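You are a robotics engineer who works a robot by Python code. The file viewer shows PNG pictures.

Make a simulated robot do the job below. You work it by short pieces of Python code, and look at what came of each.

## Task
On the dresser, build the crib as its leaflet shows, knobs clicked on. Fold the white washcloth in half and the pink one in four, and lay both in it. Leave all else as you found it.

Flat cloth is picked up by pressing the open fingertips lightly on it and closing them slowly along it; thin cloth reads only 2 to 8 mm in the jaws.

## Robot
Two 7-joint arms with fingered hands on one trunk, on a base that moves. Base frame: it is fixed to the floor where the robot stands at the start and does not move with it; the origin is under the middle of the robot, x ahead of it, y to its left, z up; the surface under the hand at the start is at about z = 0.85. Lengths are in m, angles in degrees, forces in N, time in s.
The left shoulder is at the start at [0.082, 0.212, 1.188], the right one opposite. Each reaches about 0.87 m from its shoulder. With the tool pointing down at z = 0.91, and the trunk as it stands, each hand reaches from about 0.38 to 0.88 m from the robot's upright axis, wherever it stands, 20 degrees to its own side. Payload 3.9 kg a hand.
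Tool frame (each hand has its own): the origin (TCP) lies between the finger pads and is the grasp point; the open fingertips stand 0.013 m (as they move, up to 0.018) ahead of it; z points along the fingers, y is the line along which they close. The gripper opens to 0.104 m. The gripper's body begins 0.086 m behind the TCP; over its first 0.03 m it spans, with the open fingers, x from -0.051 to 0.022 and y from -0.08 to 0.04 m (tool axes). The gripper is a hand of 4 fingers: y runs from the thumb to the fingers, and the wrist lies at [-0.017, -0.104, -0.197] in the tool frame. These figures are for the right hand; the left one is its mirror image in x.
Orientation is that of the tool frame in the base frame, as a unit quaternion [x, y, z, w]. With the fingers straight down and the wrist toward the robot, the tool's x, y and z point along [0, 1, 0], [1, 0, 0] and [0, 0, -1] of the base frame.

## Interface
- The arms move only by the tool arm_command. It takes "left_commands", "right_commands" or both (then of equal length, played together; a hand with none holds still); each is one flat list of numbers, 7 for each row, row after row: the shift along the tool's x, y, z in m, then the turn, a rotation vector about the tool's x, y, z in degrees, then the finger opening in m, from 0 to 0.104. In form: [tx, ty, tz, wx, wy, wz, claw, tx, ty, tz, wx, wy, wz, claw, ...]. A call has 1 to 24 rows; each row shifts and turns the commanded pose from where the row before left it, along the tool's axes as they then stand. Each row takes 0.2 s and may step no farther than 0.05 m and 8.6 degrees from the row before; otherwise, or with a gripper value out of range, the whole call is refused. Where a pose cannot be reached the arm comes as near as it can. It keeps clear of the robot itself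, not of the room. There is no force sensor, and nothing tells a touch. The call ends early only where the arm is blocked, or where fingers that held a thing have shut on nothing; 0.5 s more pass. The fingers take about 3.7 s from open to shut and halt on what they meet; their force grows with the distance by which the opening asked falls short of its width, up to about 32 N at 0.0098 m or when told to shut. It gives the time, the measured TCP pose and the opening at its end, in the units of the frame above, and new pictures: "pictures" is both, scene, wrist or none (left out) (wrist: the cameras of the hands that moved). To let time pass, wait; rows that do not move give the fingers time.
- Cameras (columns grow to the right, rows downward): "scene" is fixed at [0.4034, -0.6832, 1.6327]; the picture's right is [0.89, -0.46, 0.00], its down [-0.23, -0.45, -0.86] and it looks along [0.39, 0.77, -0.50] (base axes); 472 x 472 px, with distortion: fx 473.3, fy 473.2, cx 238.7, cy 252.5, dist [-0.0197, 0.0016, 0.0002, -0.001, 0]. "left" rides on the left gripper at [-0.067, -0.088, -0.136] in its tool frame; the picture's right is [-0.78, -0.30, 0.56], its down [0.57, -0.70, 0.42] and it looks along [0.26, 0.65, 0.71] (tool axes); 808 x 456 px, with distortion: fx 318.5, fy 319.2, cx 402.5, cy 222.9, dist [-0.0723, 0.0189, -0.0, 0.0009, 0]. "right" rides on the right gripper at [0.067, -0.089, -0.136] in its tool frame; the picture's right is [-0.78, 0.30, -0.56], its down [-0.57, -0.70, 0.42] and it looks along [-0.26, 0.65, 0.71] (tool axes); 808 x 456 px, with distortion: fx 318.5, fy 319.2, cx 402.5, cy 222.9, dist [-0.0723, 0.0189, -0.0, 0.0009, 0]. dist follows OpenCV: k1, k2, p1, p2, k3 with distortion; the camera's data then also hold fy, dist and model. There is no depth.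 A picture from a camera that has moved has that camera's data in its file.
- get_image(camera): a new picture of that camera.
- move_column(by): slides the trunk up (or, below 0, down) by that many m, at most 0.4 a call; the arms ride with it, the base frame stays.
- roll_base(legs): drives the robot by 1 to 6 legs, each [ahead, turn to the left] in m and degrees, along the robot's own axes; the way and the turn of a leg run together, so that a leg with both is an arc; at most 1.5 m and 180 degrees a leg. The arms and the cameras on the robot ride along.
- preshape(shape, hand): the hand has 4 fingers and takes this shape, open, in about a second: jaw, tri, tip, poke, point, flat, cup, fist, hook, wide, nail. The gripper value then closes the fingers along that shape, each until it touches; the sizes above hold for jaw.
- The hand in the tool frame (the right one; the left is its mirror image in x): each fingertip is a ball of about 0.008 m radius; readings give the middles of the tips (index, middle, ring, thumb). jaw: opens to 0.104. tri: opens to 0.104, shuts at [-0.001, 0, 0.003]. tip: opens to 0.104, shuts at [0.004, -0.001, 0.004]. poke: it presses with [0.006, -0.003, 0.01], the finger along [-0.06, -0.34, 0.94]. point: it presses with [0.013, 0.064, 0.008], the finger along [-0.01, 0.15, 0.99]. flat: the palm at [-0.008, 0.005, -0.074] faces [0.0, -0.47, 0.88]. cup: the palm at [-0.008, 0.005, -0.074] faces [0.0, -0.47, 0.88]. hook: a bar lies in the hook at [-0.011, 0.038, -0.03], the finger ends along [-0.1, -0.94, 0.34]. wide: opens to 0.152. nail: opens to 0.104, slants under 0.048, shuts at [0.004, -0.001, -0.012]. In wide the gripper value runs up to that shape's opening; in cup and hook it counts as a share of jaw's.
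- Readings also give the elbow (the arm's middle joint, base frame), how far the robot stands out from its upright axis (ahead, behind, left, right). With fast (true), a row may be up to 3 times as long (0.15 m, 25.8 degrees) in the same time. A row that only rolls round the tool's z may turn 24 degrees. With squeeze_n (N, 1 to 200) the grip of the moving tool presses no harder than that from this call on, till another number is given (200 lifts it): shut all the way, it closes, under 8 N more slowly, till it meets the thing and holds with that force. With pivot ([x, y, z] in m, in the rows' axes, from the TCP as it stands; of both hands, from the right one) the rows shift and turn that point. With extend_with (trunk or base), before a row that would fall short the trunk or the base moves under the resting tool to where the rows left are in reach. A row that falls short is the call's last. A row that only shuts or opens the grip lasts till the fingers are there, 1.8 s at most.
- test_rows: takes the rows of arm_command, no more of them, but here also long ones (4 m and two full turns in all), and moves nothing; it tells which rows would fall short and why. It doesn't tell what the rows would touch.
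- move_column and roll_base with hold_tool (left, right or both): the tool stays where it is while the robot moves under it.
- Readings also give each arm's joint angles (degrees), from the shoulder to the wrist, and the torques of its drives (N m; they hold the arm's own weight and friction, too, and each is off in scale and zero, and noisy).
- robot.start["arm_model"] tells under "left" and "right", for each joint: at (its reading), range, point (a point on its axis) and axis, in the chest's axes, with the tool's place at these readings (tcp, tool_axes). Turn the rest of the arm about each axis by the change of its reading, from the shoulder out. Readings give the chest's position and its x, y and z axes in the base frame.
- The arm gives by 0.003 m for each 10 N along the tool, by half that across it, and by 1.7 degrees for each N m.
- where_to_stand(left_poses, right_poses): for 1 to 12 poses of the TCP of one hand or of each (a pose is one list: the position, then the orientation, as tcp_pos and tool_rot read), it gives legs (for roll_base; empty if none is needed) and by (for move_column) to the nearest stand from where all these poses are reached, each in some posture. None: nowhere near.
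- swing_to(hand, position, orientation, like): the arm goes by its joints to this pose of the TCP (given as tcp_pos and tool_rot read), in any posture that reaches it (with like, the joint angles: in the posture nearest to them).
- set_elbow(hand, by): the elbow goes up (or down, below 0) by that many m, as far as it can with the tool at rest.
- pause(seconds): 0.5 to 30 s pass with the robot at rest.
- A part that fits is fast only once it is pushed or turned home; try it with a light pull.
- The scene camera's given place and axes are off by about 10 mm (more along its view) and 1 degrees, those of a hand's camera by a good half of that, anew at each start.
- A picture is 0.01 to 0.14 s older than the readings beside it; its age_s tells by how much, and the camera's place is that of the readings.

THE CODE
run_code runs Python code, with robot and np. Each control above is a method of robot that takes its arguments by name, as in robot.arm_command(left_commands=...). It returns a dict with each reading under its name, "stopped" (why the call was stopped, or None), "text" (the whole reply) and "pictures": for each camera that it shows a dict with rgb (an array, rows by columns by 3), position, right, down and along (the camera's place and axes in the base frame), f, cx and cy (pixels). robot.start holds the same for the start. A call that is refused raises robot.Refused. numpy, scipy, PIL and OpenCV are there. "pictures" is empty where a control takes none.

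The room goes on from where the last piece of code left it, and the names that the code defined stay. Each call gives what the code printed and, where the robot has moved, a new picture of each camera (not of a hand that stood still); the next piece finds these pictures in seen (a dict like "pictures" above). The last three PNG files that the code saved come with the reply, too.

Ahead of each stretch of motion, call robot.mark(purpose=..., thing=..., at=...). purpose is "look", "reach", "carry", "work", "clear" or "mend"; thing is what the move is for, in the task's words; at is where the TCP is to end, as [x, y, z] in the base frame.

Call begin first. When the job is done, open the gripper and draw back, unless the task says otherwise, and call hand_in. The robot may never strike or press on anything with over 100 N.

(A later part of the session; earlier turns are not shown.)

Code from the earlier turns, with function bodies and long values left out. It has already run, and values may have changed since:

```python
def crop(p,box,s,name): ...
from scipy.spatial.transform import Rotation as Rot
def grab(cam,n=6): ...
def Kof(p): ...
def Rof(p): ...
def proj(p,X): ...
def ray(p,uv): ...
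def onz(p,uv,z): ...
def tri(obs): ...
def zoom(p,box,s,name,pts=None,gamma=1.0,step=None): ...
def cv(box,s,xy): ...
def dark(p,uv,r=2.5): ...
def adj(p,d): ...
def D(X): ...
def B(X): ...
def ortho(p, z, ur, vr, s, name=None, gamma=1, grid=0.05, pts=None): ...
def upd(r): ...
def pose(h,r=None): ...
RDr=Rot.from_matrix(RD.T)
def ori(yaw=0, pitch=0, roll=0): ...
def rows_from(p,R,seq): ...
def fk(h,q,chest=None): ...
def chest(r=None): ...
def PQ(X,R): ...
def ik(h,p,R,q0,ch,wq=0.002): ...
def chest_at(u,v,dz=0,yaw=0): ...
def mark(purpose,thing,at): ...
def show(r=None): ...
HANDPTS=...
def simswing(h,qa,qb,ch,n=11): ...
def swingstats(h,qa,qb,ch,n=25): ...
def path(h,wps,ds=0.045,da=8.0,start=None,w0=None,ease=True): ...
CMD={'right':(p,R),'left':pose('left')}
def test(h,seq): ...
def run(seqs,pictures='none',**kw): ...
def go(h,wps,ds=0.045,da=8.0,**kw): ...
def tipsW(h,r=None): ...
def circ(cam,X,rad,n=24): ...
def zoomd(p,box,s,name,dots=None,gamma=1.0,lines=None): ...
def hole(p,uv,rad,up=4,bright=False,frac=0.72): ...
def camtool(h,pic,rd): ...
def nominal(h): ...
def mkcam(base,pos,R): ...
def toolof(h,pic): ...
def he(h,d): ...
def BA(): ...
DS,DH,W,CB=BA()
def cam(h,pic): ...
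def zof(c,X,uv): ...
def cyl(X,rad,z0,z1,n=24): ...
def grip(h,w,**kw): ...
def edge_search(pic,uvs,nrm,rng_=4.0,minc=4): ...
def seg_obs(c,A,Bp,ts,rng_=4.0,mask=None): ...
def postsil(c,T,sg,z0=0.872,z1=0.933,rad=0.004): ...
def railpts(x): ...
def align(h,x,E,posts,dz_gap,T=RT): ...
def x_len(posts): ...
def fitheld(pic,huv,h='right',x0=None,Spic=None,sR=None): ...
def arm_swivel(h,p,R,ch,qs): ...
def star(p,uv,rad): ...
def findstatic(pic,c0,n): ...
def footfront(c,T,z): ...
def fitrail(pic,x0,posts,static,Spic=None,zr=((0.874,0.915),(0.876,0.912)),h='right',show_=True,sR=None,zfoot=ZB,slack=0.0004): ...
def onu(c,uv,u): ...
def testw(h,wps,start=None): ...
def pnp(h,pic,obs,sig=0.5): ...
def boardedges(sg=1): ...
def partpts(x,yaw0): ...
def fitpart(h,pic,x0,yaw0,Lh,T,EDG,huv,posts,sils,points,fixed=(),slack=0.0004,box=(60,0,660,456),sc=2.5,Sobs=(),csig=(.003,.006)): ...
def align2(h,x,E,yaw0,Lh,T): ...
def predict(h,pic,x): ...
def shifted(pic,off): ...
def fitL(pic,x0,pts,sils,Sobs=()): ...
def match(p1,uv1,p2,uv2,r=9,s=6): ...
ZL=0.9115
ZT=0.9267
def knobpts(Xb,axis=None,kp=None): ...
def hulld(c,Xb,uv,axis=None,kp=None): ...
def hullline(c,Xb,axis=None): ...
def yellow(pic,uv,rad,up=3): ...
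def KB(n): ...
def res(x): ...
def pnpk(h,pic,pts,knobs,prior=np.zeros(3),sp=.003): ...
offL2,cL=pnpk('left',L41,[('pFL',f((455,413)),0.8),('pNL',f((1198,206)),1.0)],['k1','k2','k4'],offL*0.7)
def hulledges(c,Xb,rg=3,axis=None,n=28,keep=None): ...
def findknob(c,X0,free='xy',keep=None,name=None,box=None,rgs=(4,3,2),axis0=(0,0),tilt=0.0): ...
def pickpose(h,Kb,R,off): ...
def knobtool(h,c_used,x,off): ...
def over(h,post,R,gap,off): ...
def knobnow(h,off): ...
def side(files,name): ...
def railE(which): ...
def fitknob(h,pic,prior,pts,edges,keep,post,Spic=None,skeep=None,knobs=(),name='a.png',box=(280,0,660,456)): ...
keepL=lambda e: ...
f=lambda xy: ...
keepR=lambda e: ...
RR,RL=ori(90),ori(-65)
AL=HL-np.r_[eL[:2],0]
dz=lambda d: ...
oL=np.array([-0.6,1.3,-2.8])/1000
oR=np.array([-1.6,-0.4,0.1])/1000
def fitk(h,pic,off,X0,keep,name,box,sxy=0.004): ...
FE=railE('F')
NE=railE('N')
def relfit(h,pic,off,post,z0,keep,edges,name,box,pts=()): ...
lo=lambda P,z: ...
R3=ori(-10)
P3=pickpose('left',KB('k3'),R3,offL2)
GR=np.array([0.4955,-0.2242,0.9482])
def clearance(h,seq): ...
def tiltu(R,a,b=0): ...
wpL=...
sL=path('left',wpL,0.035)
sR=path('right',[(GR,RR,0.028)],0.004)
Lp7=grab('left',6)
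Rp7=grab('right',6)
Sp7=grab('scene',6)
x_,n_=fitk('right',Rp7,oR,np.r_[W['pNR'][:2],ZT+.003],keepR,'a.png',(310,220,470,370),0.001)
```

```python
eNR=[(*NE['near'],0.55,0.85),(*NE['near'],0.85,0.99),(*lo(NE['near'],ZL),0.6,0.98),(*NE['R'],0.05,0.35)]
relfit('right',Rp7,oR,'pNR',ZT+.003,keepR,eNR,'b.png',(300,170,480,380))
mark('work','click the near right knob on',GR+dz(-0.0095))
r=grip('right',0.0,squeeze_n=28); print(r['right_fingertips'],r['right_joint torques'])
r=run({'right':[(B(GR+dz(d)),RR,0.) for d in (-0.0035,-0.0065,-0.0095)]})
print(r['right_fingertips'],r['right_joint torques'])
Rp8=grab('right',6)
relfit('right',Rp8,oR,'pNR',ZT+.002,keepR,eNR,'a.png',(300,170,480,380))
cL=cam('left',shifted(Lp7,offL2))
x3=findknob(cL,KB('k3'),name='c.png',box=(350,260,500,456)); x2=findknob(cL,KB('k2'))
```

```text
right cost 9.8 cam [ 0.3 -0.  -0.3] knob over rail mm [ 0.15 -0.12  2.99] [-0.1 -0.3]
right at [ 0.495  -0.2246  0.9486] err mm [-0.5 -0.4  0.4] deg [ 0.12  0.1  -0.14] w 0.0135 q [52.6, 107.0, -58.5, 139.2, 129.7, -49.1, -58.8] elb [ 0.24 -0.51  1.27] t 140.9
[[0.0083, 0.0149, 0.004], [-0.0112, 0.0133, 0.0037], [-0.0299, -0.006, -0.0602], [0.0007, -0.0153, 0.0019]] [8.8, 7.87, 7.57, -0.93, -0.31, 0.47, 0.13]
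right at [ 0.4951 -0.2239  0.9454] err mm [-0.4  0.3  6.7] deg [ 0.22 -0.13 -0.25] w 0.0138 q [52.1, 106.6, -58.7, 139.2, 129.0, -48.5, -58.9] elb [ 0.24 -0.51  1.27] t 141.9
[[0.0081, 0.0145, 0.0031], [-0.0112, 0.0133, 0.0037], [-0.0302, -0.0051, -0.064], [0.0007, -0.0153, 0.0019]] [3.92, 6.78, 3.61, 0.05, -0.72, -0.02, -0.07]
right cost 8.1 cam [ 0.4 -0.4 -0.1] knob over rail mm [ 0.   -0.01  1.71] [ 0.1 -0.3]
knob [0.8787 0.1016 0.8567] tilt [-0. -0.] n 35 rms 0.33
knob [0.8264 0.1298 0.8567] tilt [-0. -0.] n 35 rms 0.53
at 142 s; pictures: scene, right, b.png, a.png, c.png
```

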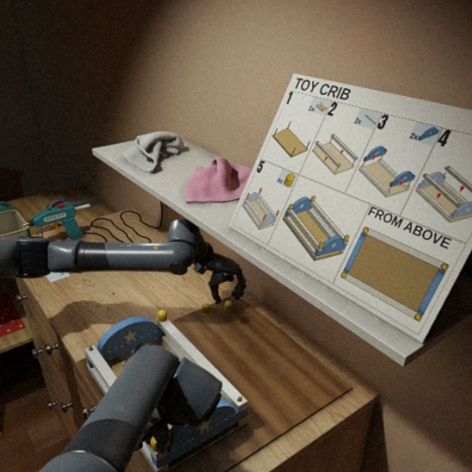

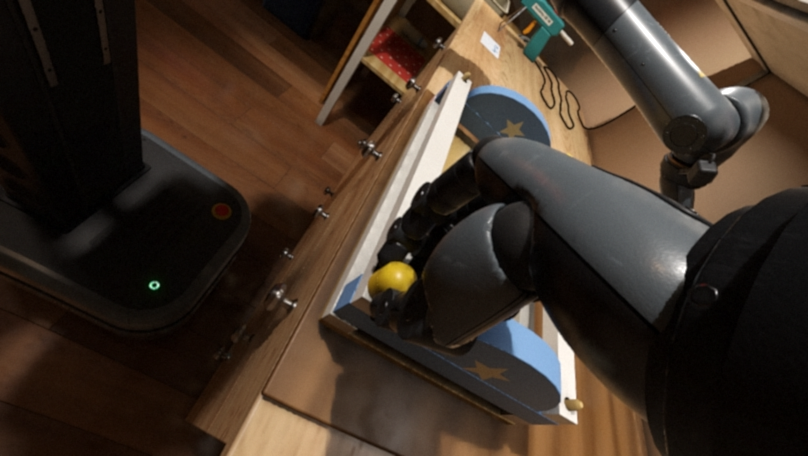

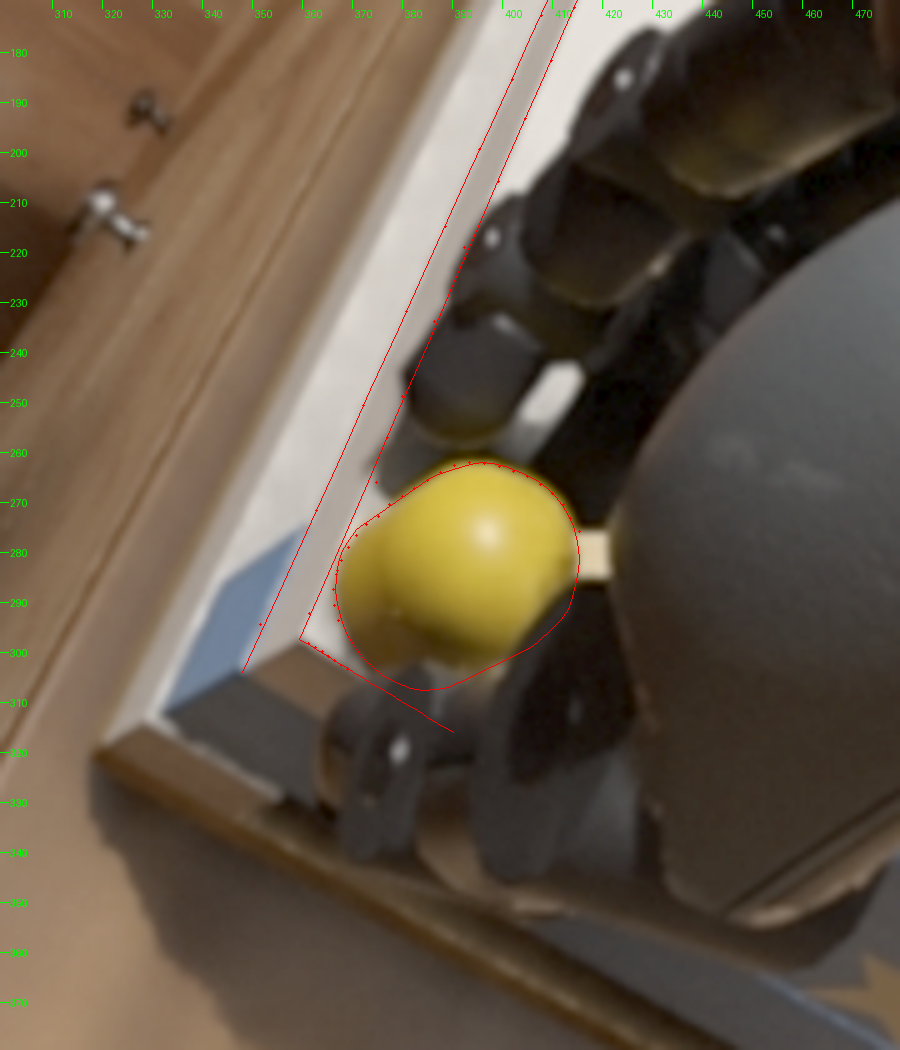

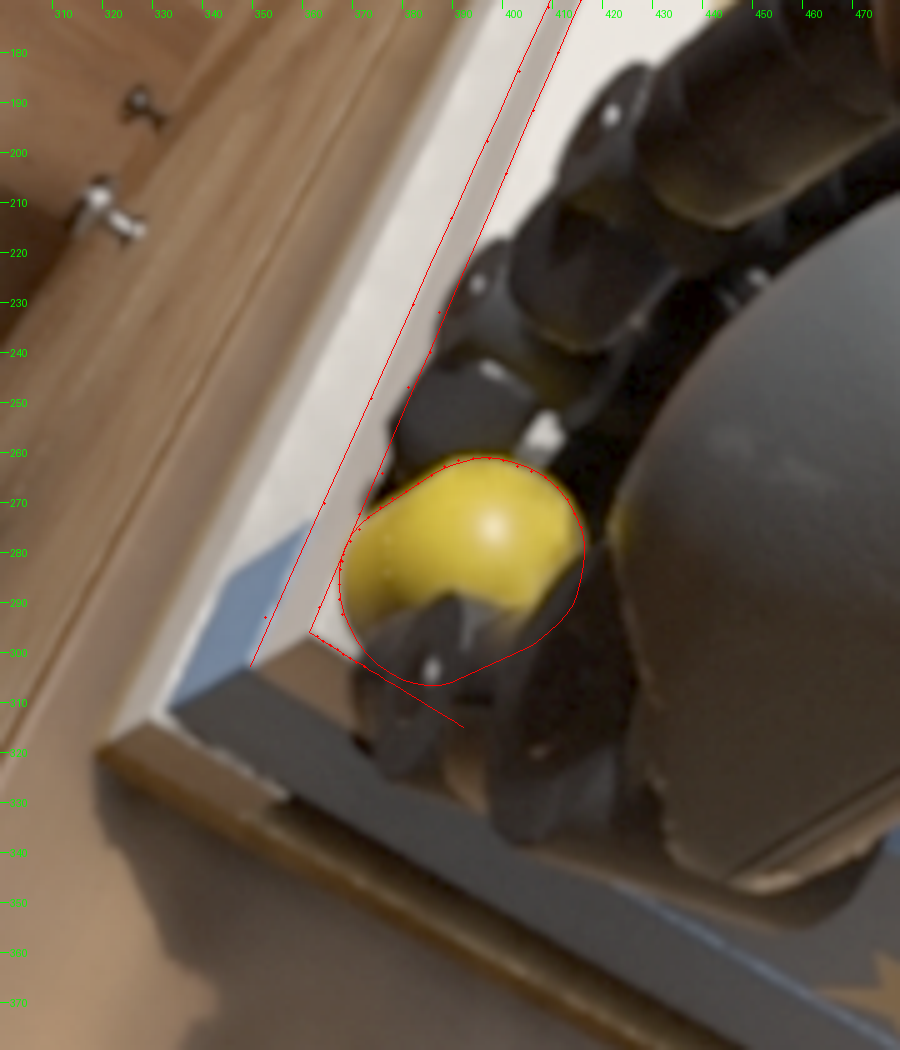

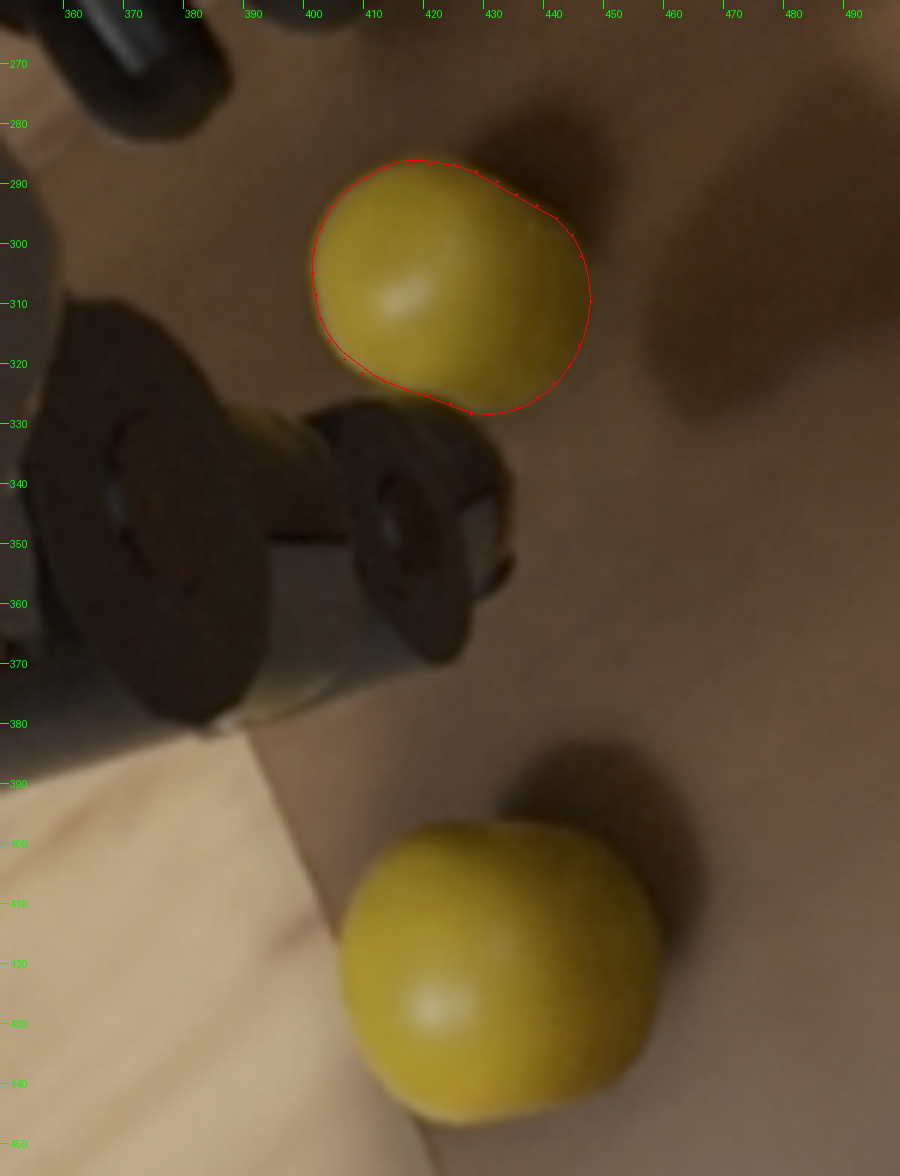

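```python
P3=pickpose('left',x3[:3],R3,offL2)+np.array([0.0006,0.001,0.0002]); print(P3)
mark('work','light pull on the near right knob',GR+dz(0.002))
r=run({'right':[(B(GR+dz(d)),RR,0.) for d in (-0.007,-0.005,-0.0035)],'left':path('left',[(P3+dz(0.012),R3,0.034),(P3,R3,0.034)],0.01)})
print(r['right_joint torques'])
r=run({'right':[(B(GR+dz(d)),RR,0.) for d in (-0.0035,-0.0015,0.0005,0.002)]},squeeze_n=2.5)
print(r['right_fingertips'],r['right_joint torques'])
Rp9=grab('right',6); Lp9=grab('left',6)
relfit('right',Rp9,oR,'pNR',ZT+.002,keepR,eNR,'a.png',(300,170,480,380))
cL=cam('left',shifted(Lp9,offL2))
x3=findknob(cL,x3[:3],keep=keepL,name='c.png',box=(330,230,480,400)); knobtool('left',None,x3,offL2)
```

```text
[0.8783314  0.09878527 0.8768125 ]
right at [ 0.495  -0.2244  0.9461] err mm [-0.5 -0.2  1.4] deg [ 0.24  0.09 -0.14] w 0.0135 q [52.2, 106.7, -58.5, 139.2, 129.3, -48.8, -58.8] elb [ 0.24 -0.51  1.27] t 143.0
left at [0.8777 0.0975 0.8771] err mm [-0.6 -1.3  0.3] deg [0.   0.   0.04] w 0.0342 q [58.0, 29.0, -51.9, 64.9, 41.2, -57.8, 35.6] elb [0.46 0.28 1.07] t 143.0
[7.78, 6.87, 6.65, -0.82, -0.5, 0.48, 0.1]
right at [ 0.4952 -0.2241  0.9499] err mm [-0.3  0.1 -0.3] deg [ 0.12  0.1  -0.02] w 0.0153 q [52.5, 107.0, -58.1, 139.3, 129.8, -49.2, -58.7] elb [ 0.24 -0.51  1.27] t 144.3
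[[0.0086, 0.0163, 0.004], [-0.0111, 0.0134, 0.0035], [-0.0304, -0.0049, -0.0619], [0.0004, -0.0169, 0.0024]] [9.93, 7.7, 8.28, -1.48, -0.36, 0.4, 0.18]
right cost 12.6 cam [-0.1  0.  -0.5] knob over rail mm [-0.17  0.08  1.62] [ 0.  -0.5]
knob [0.8791 0.1013 0.8567] tilt [ 0. -0.] n 19 rms 0.2
left knob in tool [0.0009 0.0013 0.0168] [-0. -0. -1.]
at 144 s; pictures: scene, right, left, a.png, c.png
```

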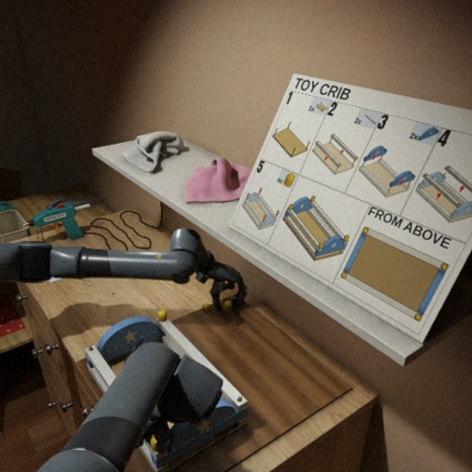

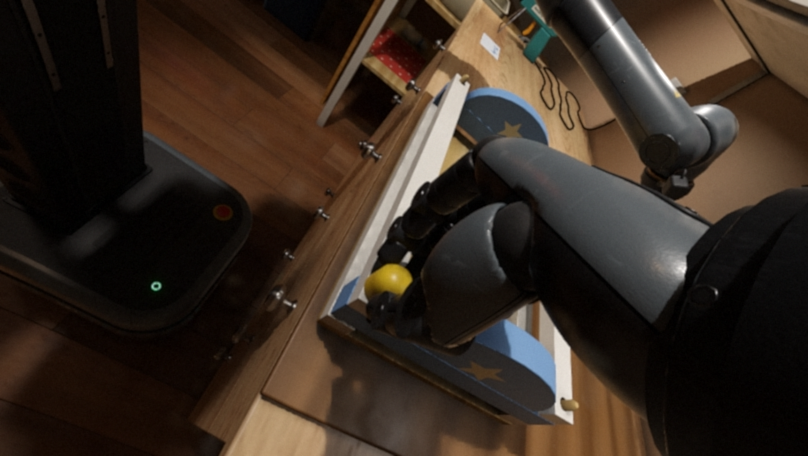

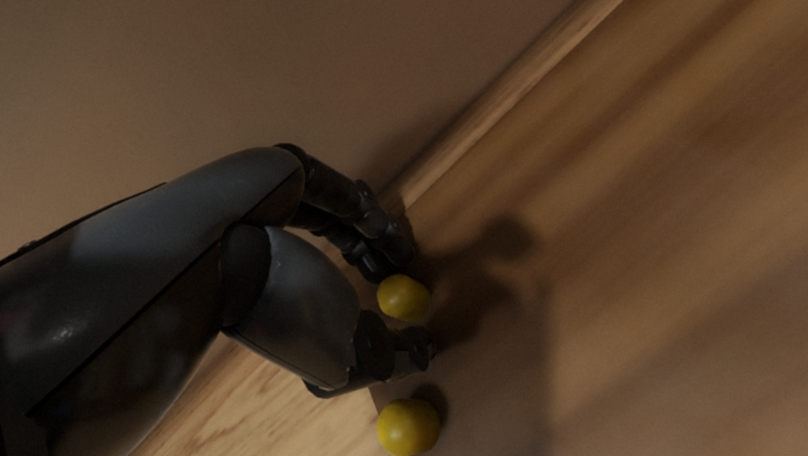

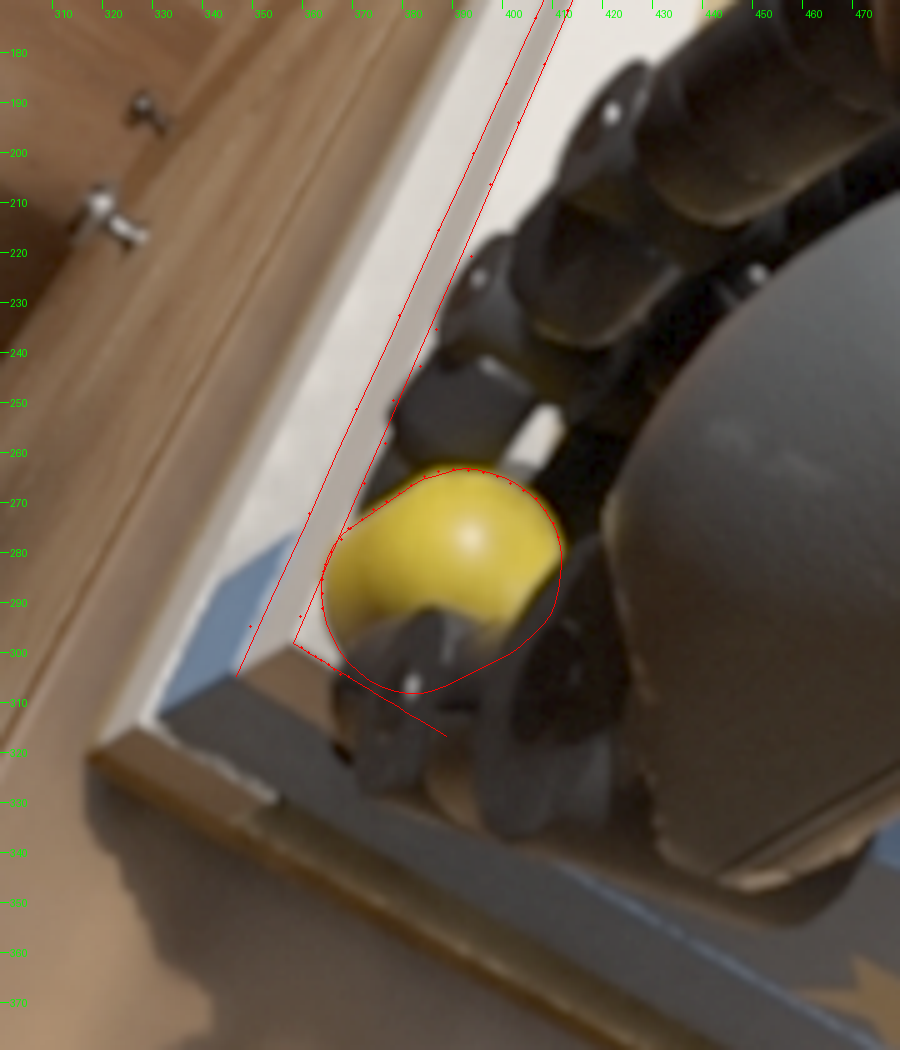

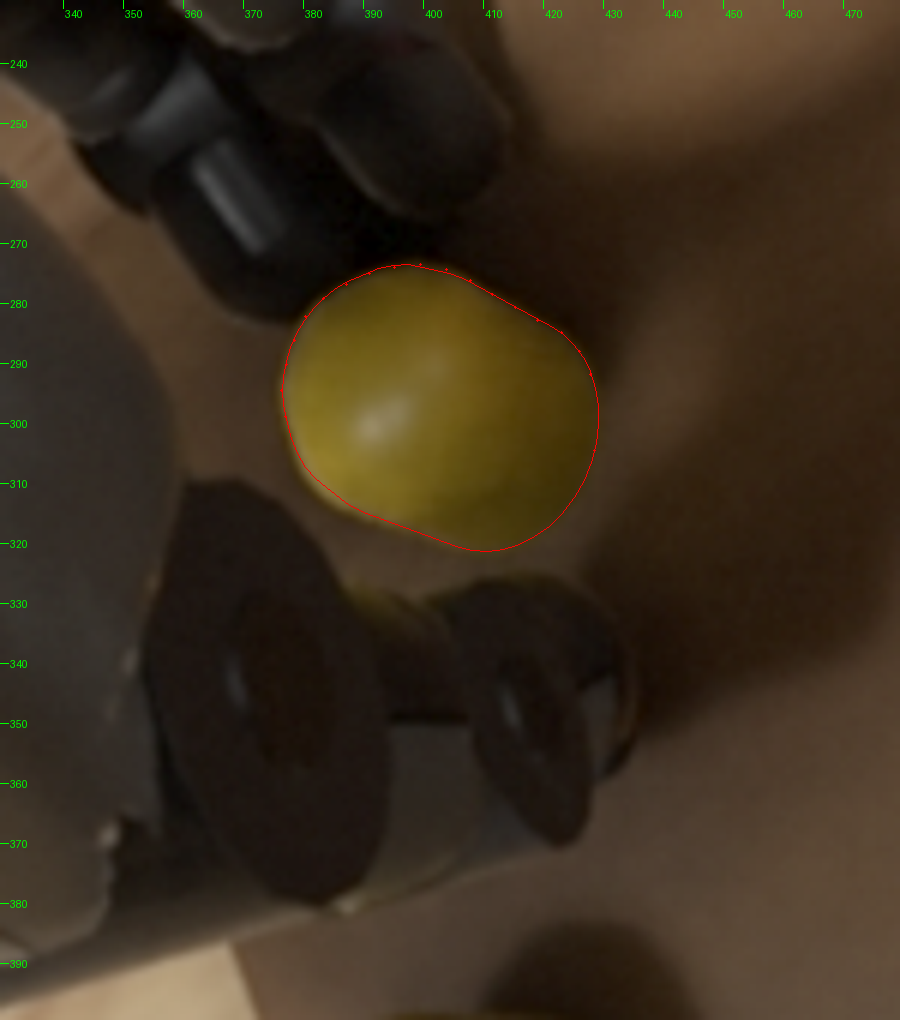

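```python
mark('reach','third knob',P3)
r=run({'left':[(CMD['left'][0],R3,0.0)],'right':[(CMD['right'][0],RR,0.03)]},squeeze_n=12)
print(r['left_fingertips'])
Lp10=grab('left',6); cL=cam('left',shifted(Lp10,offL2))
x3=findknob(cL,x3[:3],keep=keepL,name='c.png',box=(330,230,480,400),tilt=0.03); knobtool('left',None,x3,offL2)
RL=ori(-68)
HF=over('left','pFR',RL,0.012,oL); print(HF)
wpL=[(P3+np.array([-0.003,-0.006,0.022]),R3,0),(np.array([0.83,-0.03,0.91]),tiltu(ori(-30),4),0),(np.array([0.765,-0.17,0.93]),tiltu(ori(-55),9),0),(np.array([0.72,-0.215,0.965]),tiltu(RL,8),0),(HF+np.array([0.012,0,0.006]),tiltu(RL,2),0),(HF,RL,0)]
sL=path('left',wpL,0.035); print(len(sL),test('left',sL),[float(clearance('left',[s])) for s in sL])
print([D(s[0]).round(3).tolist() for s in sL])
wpR=[(GR+dz(0.035),RR,0.04),(np.array([0.47,-0.30,1.04]),ori(70),0.05),(np.array([0.44,-0.37,1.07]),ori(50),0.05)]
sR=path('right',wpR,0.03); print(len(sR),test('right',sR))
```

```text
left at [0.8779 0.0972 0.8772] err mm [-0.4 -1.6  0.4] deg [0.   0.   0.04] w 0.0135 q [58.0, 29.0, -51.9, 64.9, 41.2, -57.8, 35.7] elb [0.46 0.28 1.07] t 146.0
right at [ 0.4951 -0.2246  0.9504] err mm [-0.4 -0.4  0.2] deg [ 0.12  0.1  -0.14] w 0.0306 q [52.5, 107.1, -58.0, 139.3, 129.9, -49.3, -58.7] elb [ 0.24 -0.51  1.27] t 146.0
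[[-0.0082, 0.0149, 0.0039], [0.0111, 0.0146, 0.0044], [0.0301, -0.007, -0.0604], [-0.0007, -0.0156, 0.0031]]
knob [0.8788 0.1018 0.8567] tilt [0.2 1.5] n 21 rms 0.27
left knob in tool [0.0017 0.001  0.0168] [-0.004  0.026 -1.   ]
[ 0.67115086 -0.22548984  0.9690874 ]
13 every row is in reach [0.033, 0.031, 0.03, 0.03, 0.029, 0.028, 0.028, 0.029, 0.029, 0.024, 0.011, 0.01, 0.023]
[[0.873, 0.088, 0.901], [0.864, 0.063, 0.905], [0.851, 0.027, 0.907], [0.838, -0.01, 0.908], [0.825, -0.042, 0.911], [0.812, -0.074, 0.915], [0.799, -0.106, 0.918], [0.784, -0.136, 0.922], [0.769, -0.164, 0.928], [0.752, -0.188, 0.94], [0.73, -0.209, 0.959], [0.703, -0.222, 0.972], [0.671, -0.225, 0.969]]
8 right hand would fall short: row 8 (row 8: joint 2, 4 at its end (1 is at the shoulder); short by 0.017 m and 4.0 degrees; another posture of the arm reaches the last pose; with extend_with the robot looks for a place from which the rows are in reach)
at 146 s; pictures: scene, right, left, c.png
```

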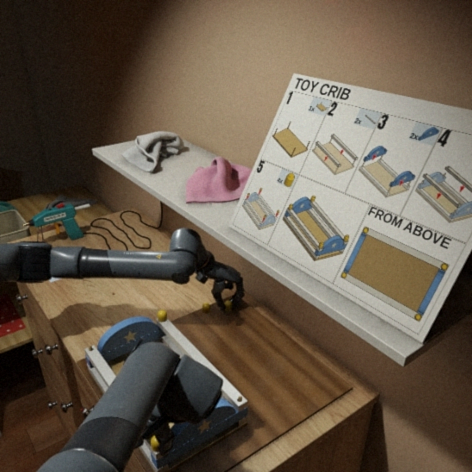

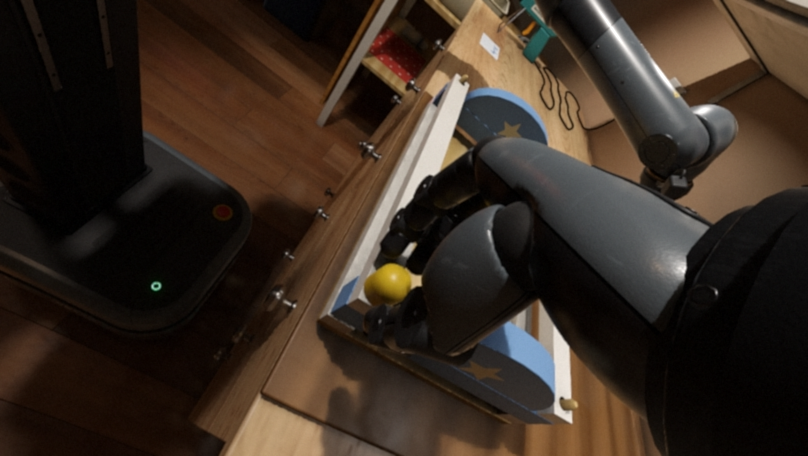

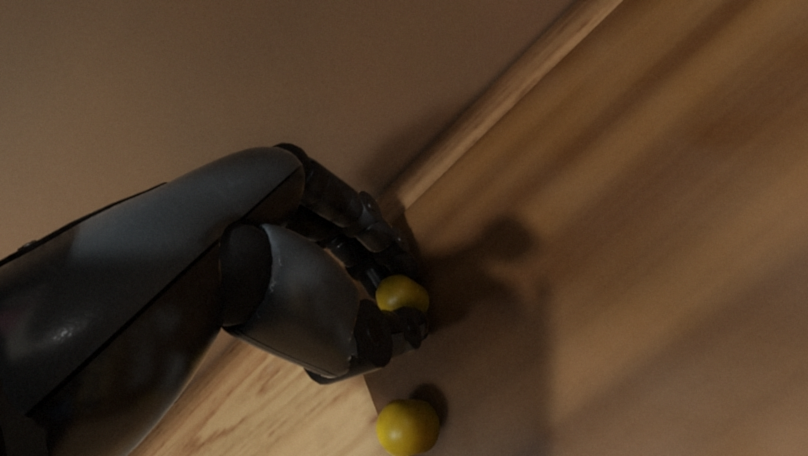

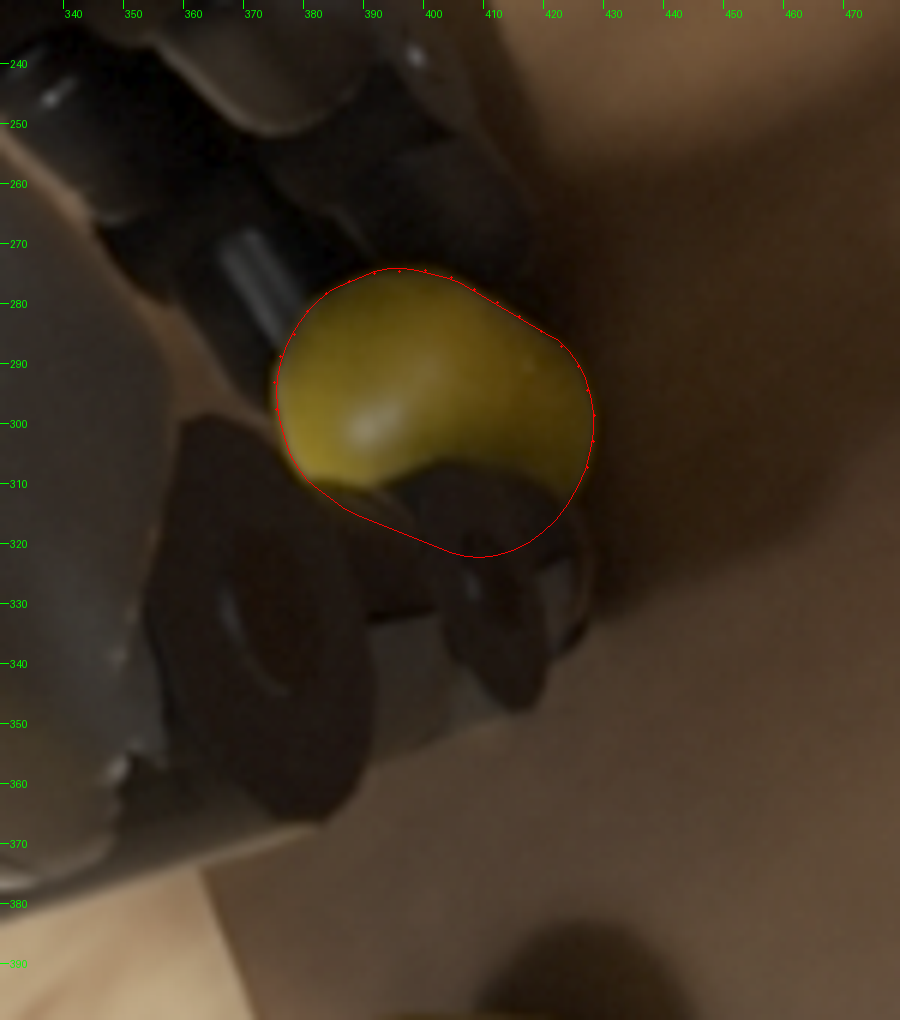

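```python
wpL=[(P3+np.array([-0.003,-0.006,0.022]),R3,0),(np.array([0.83,-0.03,0.91]),tiltu(ori(-30),4),0),(np.array([0.765,-0.17,0.928]),tiltu(ori(-55),12),0),(np.array([0.718,-0.215,0.963]),tiltu(RL,13),0),(HF+np.array([0.012,0,0.005]),tiltu(RL,5),0),(HF,RL,0)]
sL=path('left',wpL,0.035); print(len(sL),test('left',sL),[float(clearance('left',[s])) for s in sL])
for X,R_ in [([0.47,-0.39,1.03],ori(40,20)),([0.49,-0.40,1.03],ori(35,25)),([0.47,-0.42,1.0],ori(45,15)),([0.45,-0.40,1.0],ori(50,15))]:
    wpR=[(GR+dz(0.035),RR,0.04),(np.array([0.485,-0.30,1.02]),ori(70,5),0.05),(np.array(X),R_,0.05)]
    sR=path('right',wpR,0.03); print(X,len(sR),test('right',sR))
```

```text
13 every row is in reach [0.033, 0.031, 0.03, 0.03, 0.029, 0.031, 0.033, 0.036, 0.04, 0.034, 0.028, 0.027, 0.023]
[0.47, -0.39, 1.03] 9 right hand would fall short: row 9 (row 9: joint 2, 5 at its end (1 is at the shoulder); short by 0.018 m and 7.0 degrees; another posture of the arm reaches the last pose; with extend_with the robot looks for a place from which the rows are in reach)
[0.49, -0.4, 1.03] 9 right hand would fall short: row 9 (row 9: joint 2, 5 at its end (1 is at the shoulder); short by 0.017 m and 8.0 degrees; another posture of the arm reaches the last pose; with extend_with the robot looks for a place from which the rows are in reach)
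[0.47, -0.42, 1.0] 9 every row is in reach
[0.45, -0.4, 1.0] 8 every row is in reach
at 146 s; pictures: scene
```

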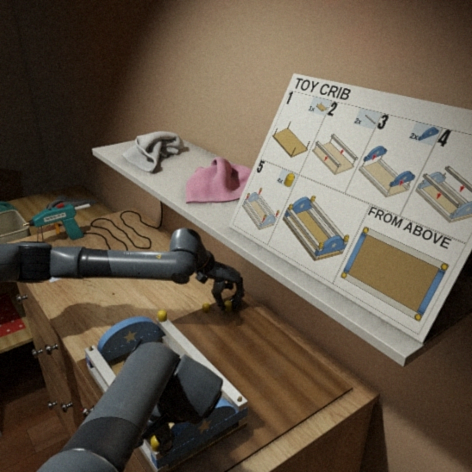

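```python
wpR=[(GR+dz(0.035),RR,0.04),(np.array([0.485,-0.30,1.01]),ori(70,5),0.05),(np.array([0.46,-0.41,1.0]),ori(48,15),0.05)]
sR=path('right',wpR,0.03); print(test('right',sR))
mark('carry','third knob to the far right post',HF)
r=run({'left':sL,'right':sR})
Lp11=grab('left',6); Sp11=grab('scene',6)
zoom(Lp11,(0,0,808,456),1.5,'b.png',gamma=.7); zoom(Sp11,(70,280,270,472),5,'c.png',gamma=.7)
c=cam('left',shifted(Lp11,oL)); zoomd(Lp11,(340,230,520,400),6,'a.png',dots=[proj(c,W['pFR'])[0]],lines=[hullline(c,knobnow('left',oL)[0])]+[proj(c,np.linspace(*FE[k],30)) for k in ('near','far','R')],gamma=.7)
```

```text
every row is in reach
left at [ 0.6706 -0.2266  0.9695] err mm [-0.5 -1.1  0.4] deg [ 0.    0.   -0.07] w 0.0141 q [71.0, 12.3, -58.9, 82.6, 62.3, -64.5, 9.9] elb [0.48 0.18 1.1 ] t 149.2
right at [ 0.4602 -0.4107  1.0001] err mm [ 0.2 -0.7  0.1] deg [ 0.05 -0.05  0.02] w 0.0486 q [75.2, 144.7, -93.4, 130.0, 159.4, -48.8, -79.5] elb [ 0.06 -0.45  1.3 ] t 149.2
at 149 s; pictures: scene, right, left, b.png, c.png, a.png
```

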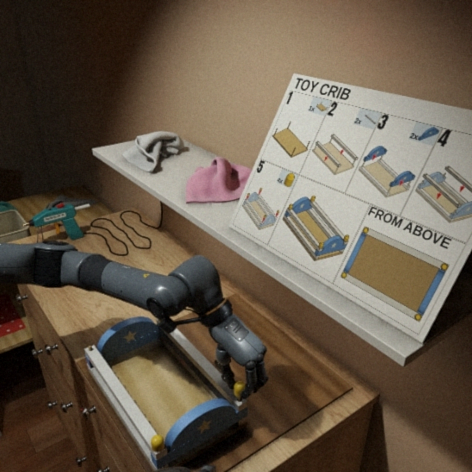

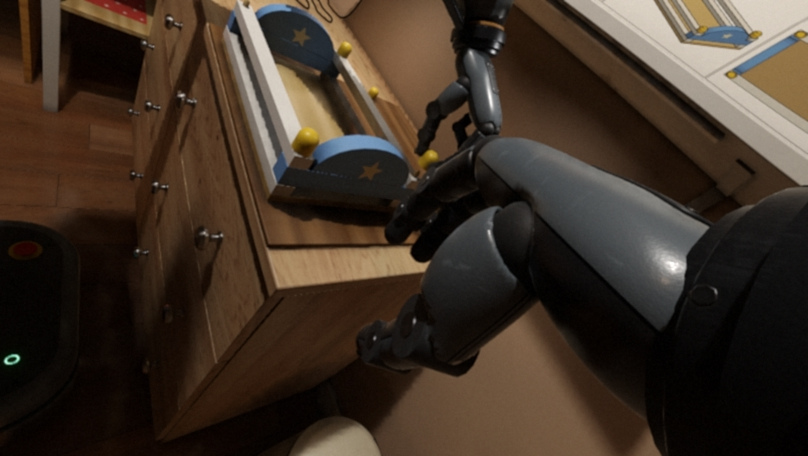

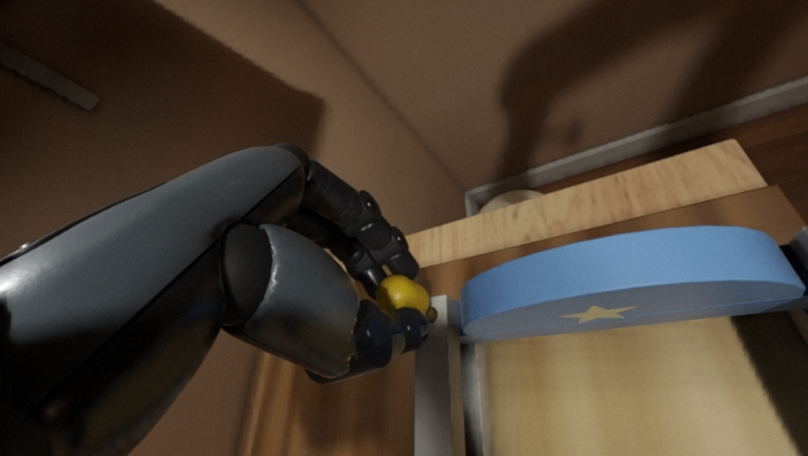

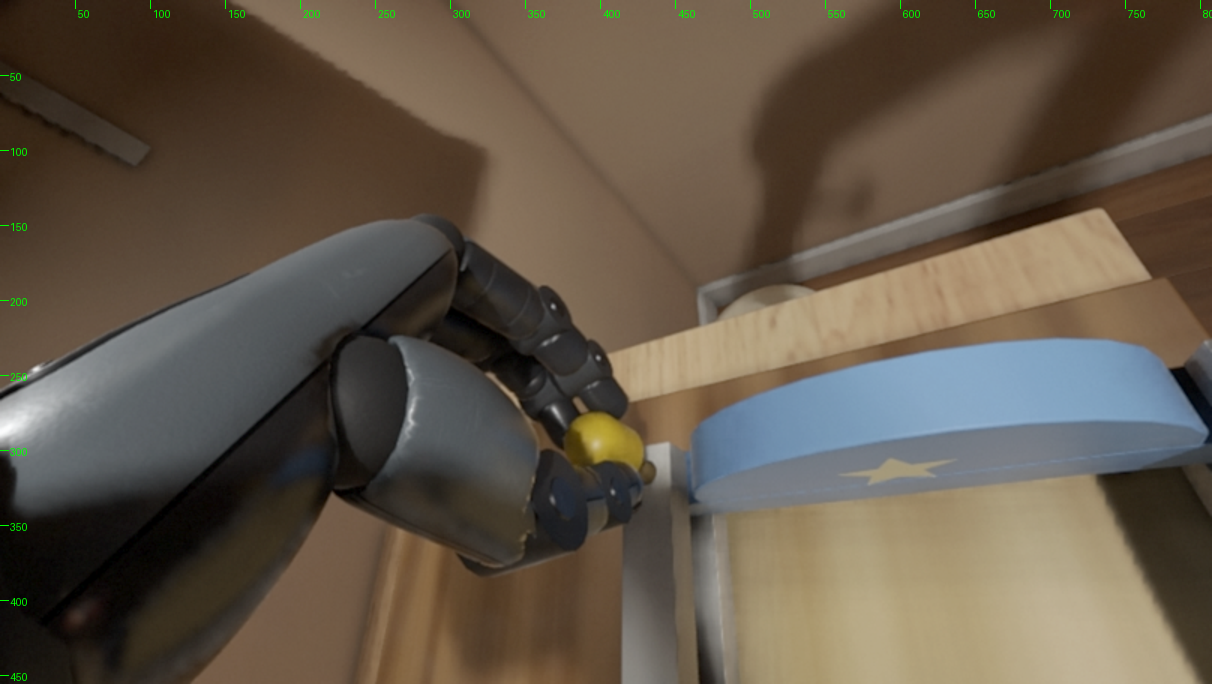

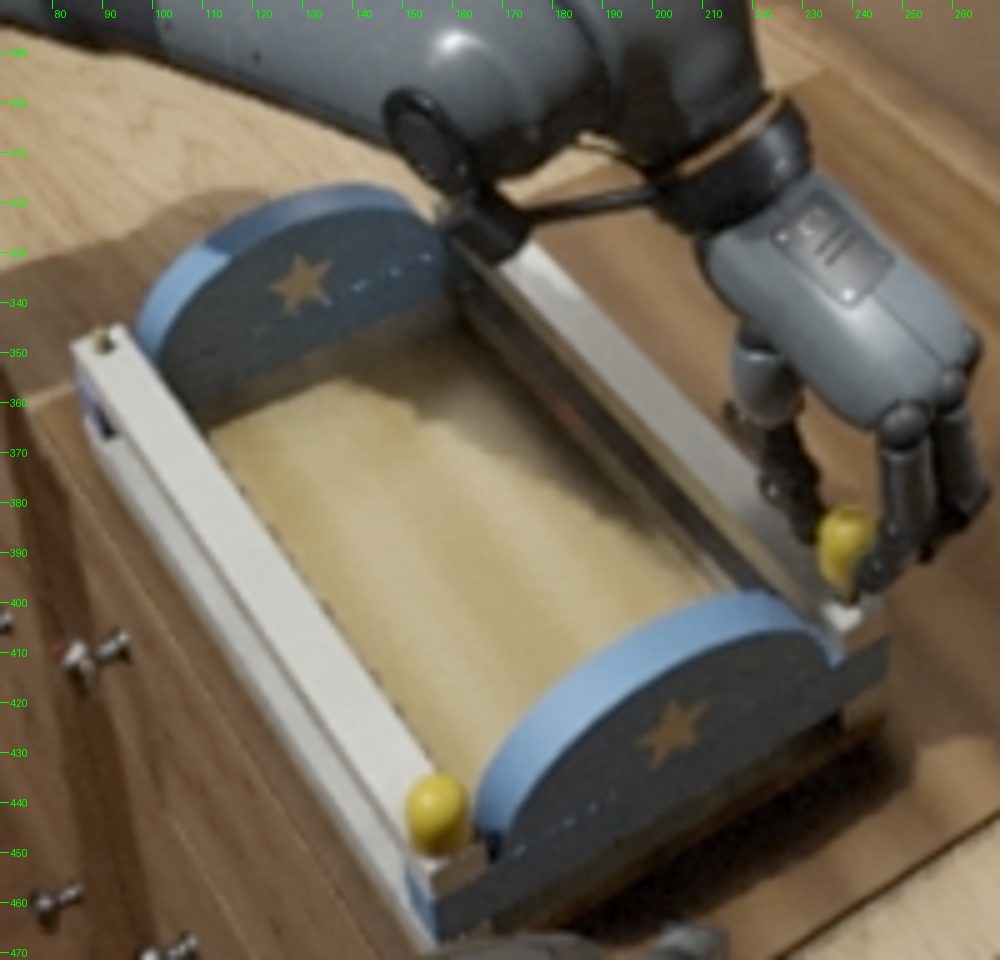

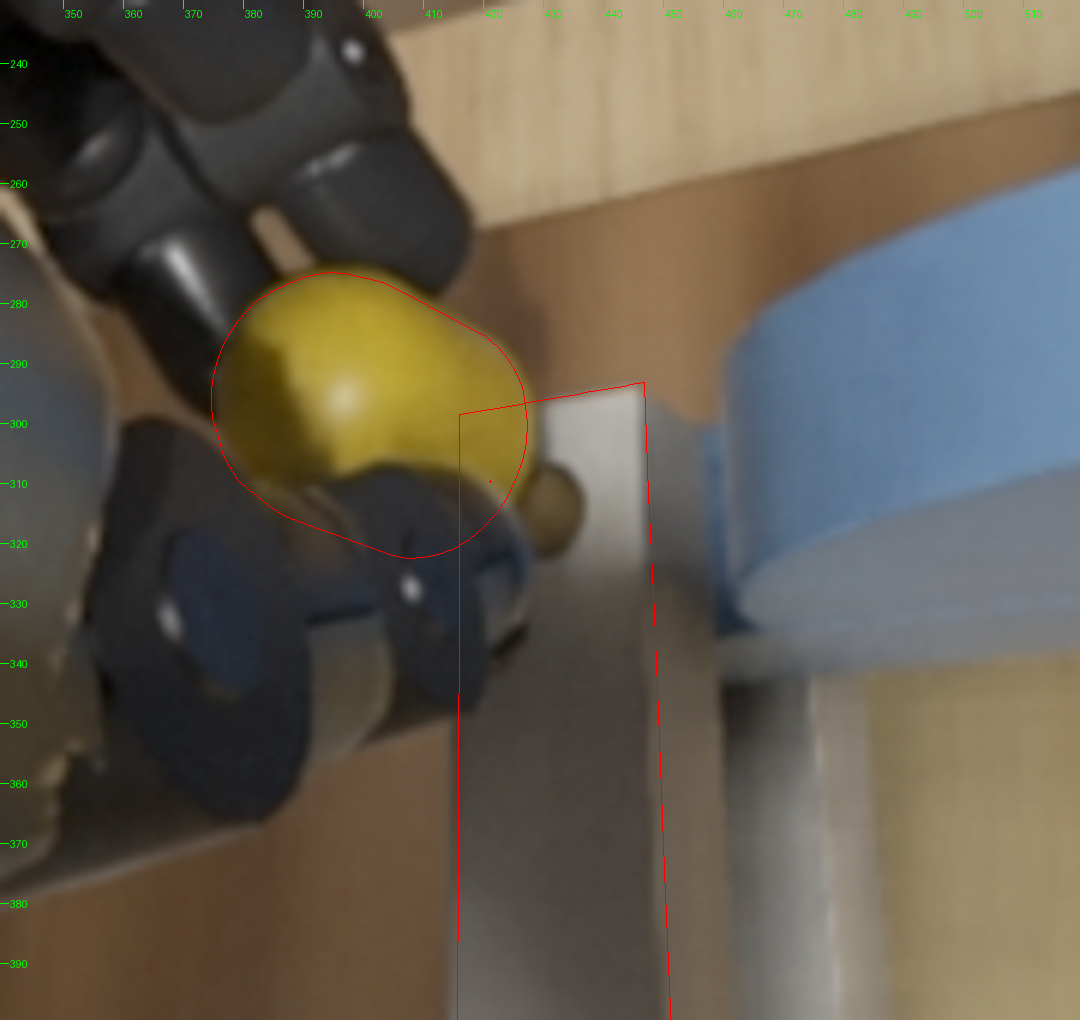

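```python
eFR=[(*FE['near'],0.8,0.97),(*FE['far'],0.78,0.88),(*FE['R'],0.05,0.45),(*lo(FE['near'],ZL),0.78,0.9)]
e3,o3=fitknob('left',Lp11,oL,[(FE['hR'],np.array([429.2,314.5]),1.0)],eFR,keepL,'pFR',Sp11,lambda e:e[0]<240 or e[1]<386,name='a.png',box=(300,200,560,456))
```

```text
left cost 3.1 off [-1.4  0.8 -3. ] inhand [-0.6  0.3  0. ] tilt [1.1 0.5] pts [[0.9, -0.0]] scene n 10
   knob-post mm [-1.95 -1.29 12.22]
at 149 s; pictures: a.png
```

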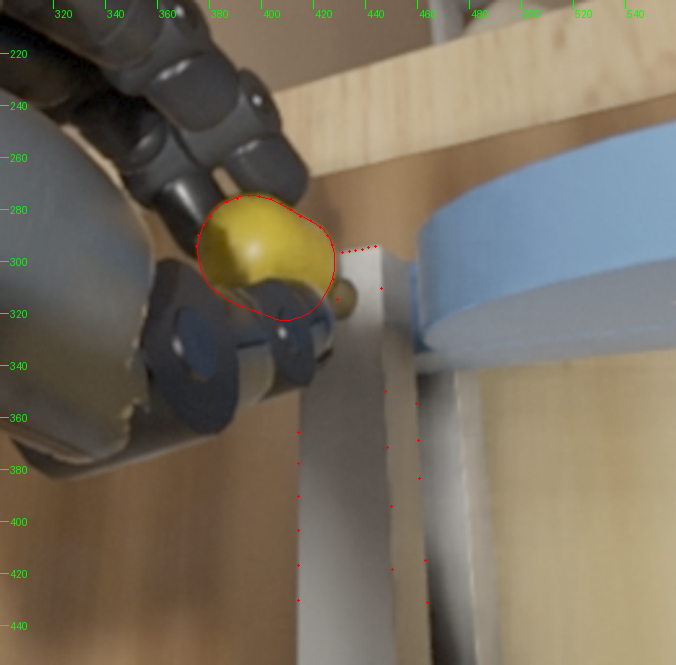

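```python
def seat(h,H0,e,R,label):
    A=H0-np.r_[e[:2],0]+dz(-e[2])   # knob's bottom level with the post's top
    mark('work',label,A+dz(-0.02))
    r=run({h:[(B(A+dz(d)),R,0.) for d in (0.007,0.003,0.0,-0.003,-0.0055)]})
    err=D(pose(h)[0]-CMD[h][0]); print(r[h+'_joint torques'],r[h+'_fingertips'])
    return A,err
A3,err=seat('left',HF,e3,RL,'click the far right knob on')
Lp12=grab('left',4); relfit('left',Lp12,o3,'pFR',ZT+.005,keepL,eFR,'b.png',(340,230,520,440))
if err[2]<0.0015:
    r=run({'left':[(B(A3+dz(d)),RL,0.) for d in (-0.0075,-0.011,-0.0145,-0.018,-0.021)]},squeeze_n=28)
    print(r['left_joint torques'],r['left_fingertips'])
    Lp13=grab('left',6); relfit('left',Lp13,o3,'pFR',ZT+.002,keepL,eFR,'a.png',(340,230,520,440))
```

```text
left at [ 0.6725 -0.2254  0.9522] err mm [-0.6 -1.2  0.8] deg [ 0.01 -0.11 -0.07] w 0.0141 q [69.6, 12.1, -59.9, 81.8, 61.3, -63.0, 9.2] elb [0.48 0.18 1.1 ] t 150.5
[23.21, 2.13, 11.88, 4.92, -0.95, 0.82, -0.08] [[-0.0082, 0.0149, 0.0039], [0.0111, 0.0146, 0.0044], [0.03, -0.0056, -0.0633], [-0.0007, -0.0156, 0.0031]]
left cost 5.0 cam [ 0.8 -0.2 -1.5] knob over rail mm [-0.05 -0.08  5.59] [ 0.2 -0.1]
left at [ 0.6719 -0.2253  0.9467] err mm [-1.2 -1.1 10.8] deg [-0.41 -0.5   0.04] w 0.0129 q [68.9, 11.8, -60.3, 81.5, 60.6, -61.9, 8.9] elb [0.48 0.18 1.09] t 151.8
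[13.29, 1.96, 2.65, 2.03, 0.19, -0.87, -0.22] [[-0.0082, 0.015, 0.0036], [0.0112, 0.0134, 0.0029], [0.03, -0.0056, -0.0633], [-0.0001, -0.0156, 0.002]]
left cost 6.3 cam [ 0.4 -0.  -1.4] knob over rail mm [-0.13 -0.18  1.39] [ 0.4 -0.2]
at 152 s; pictures: scene, left, b.png, a.png
```

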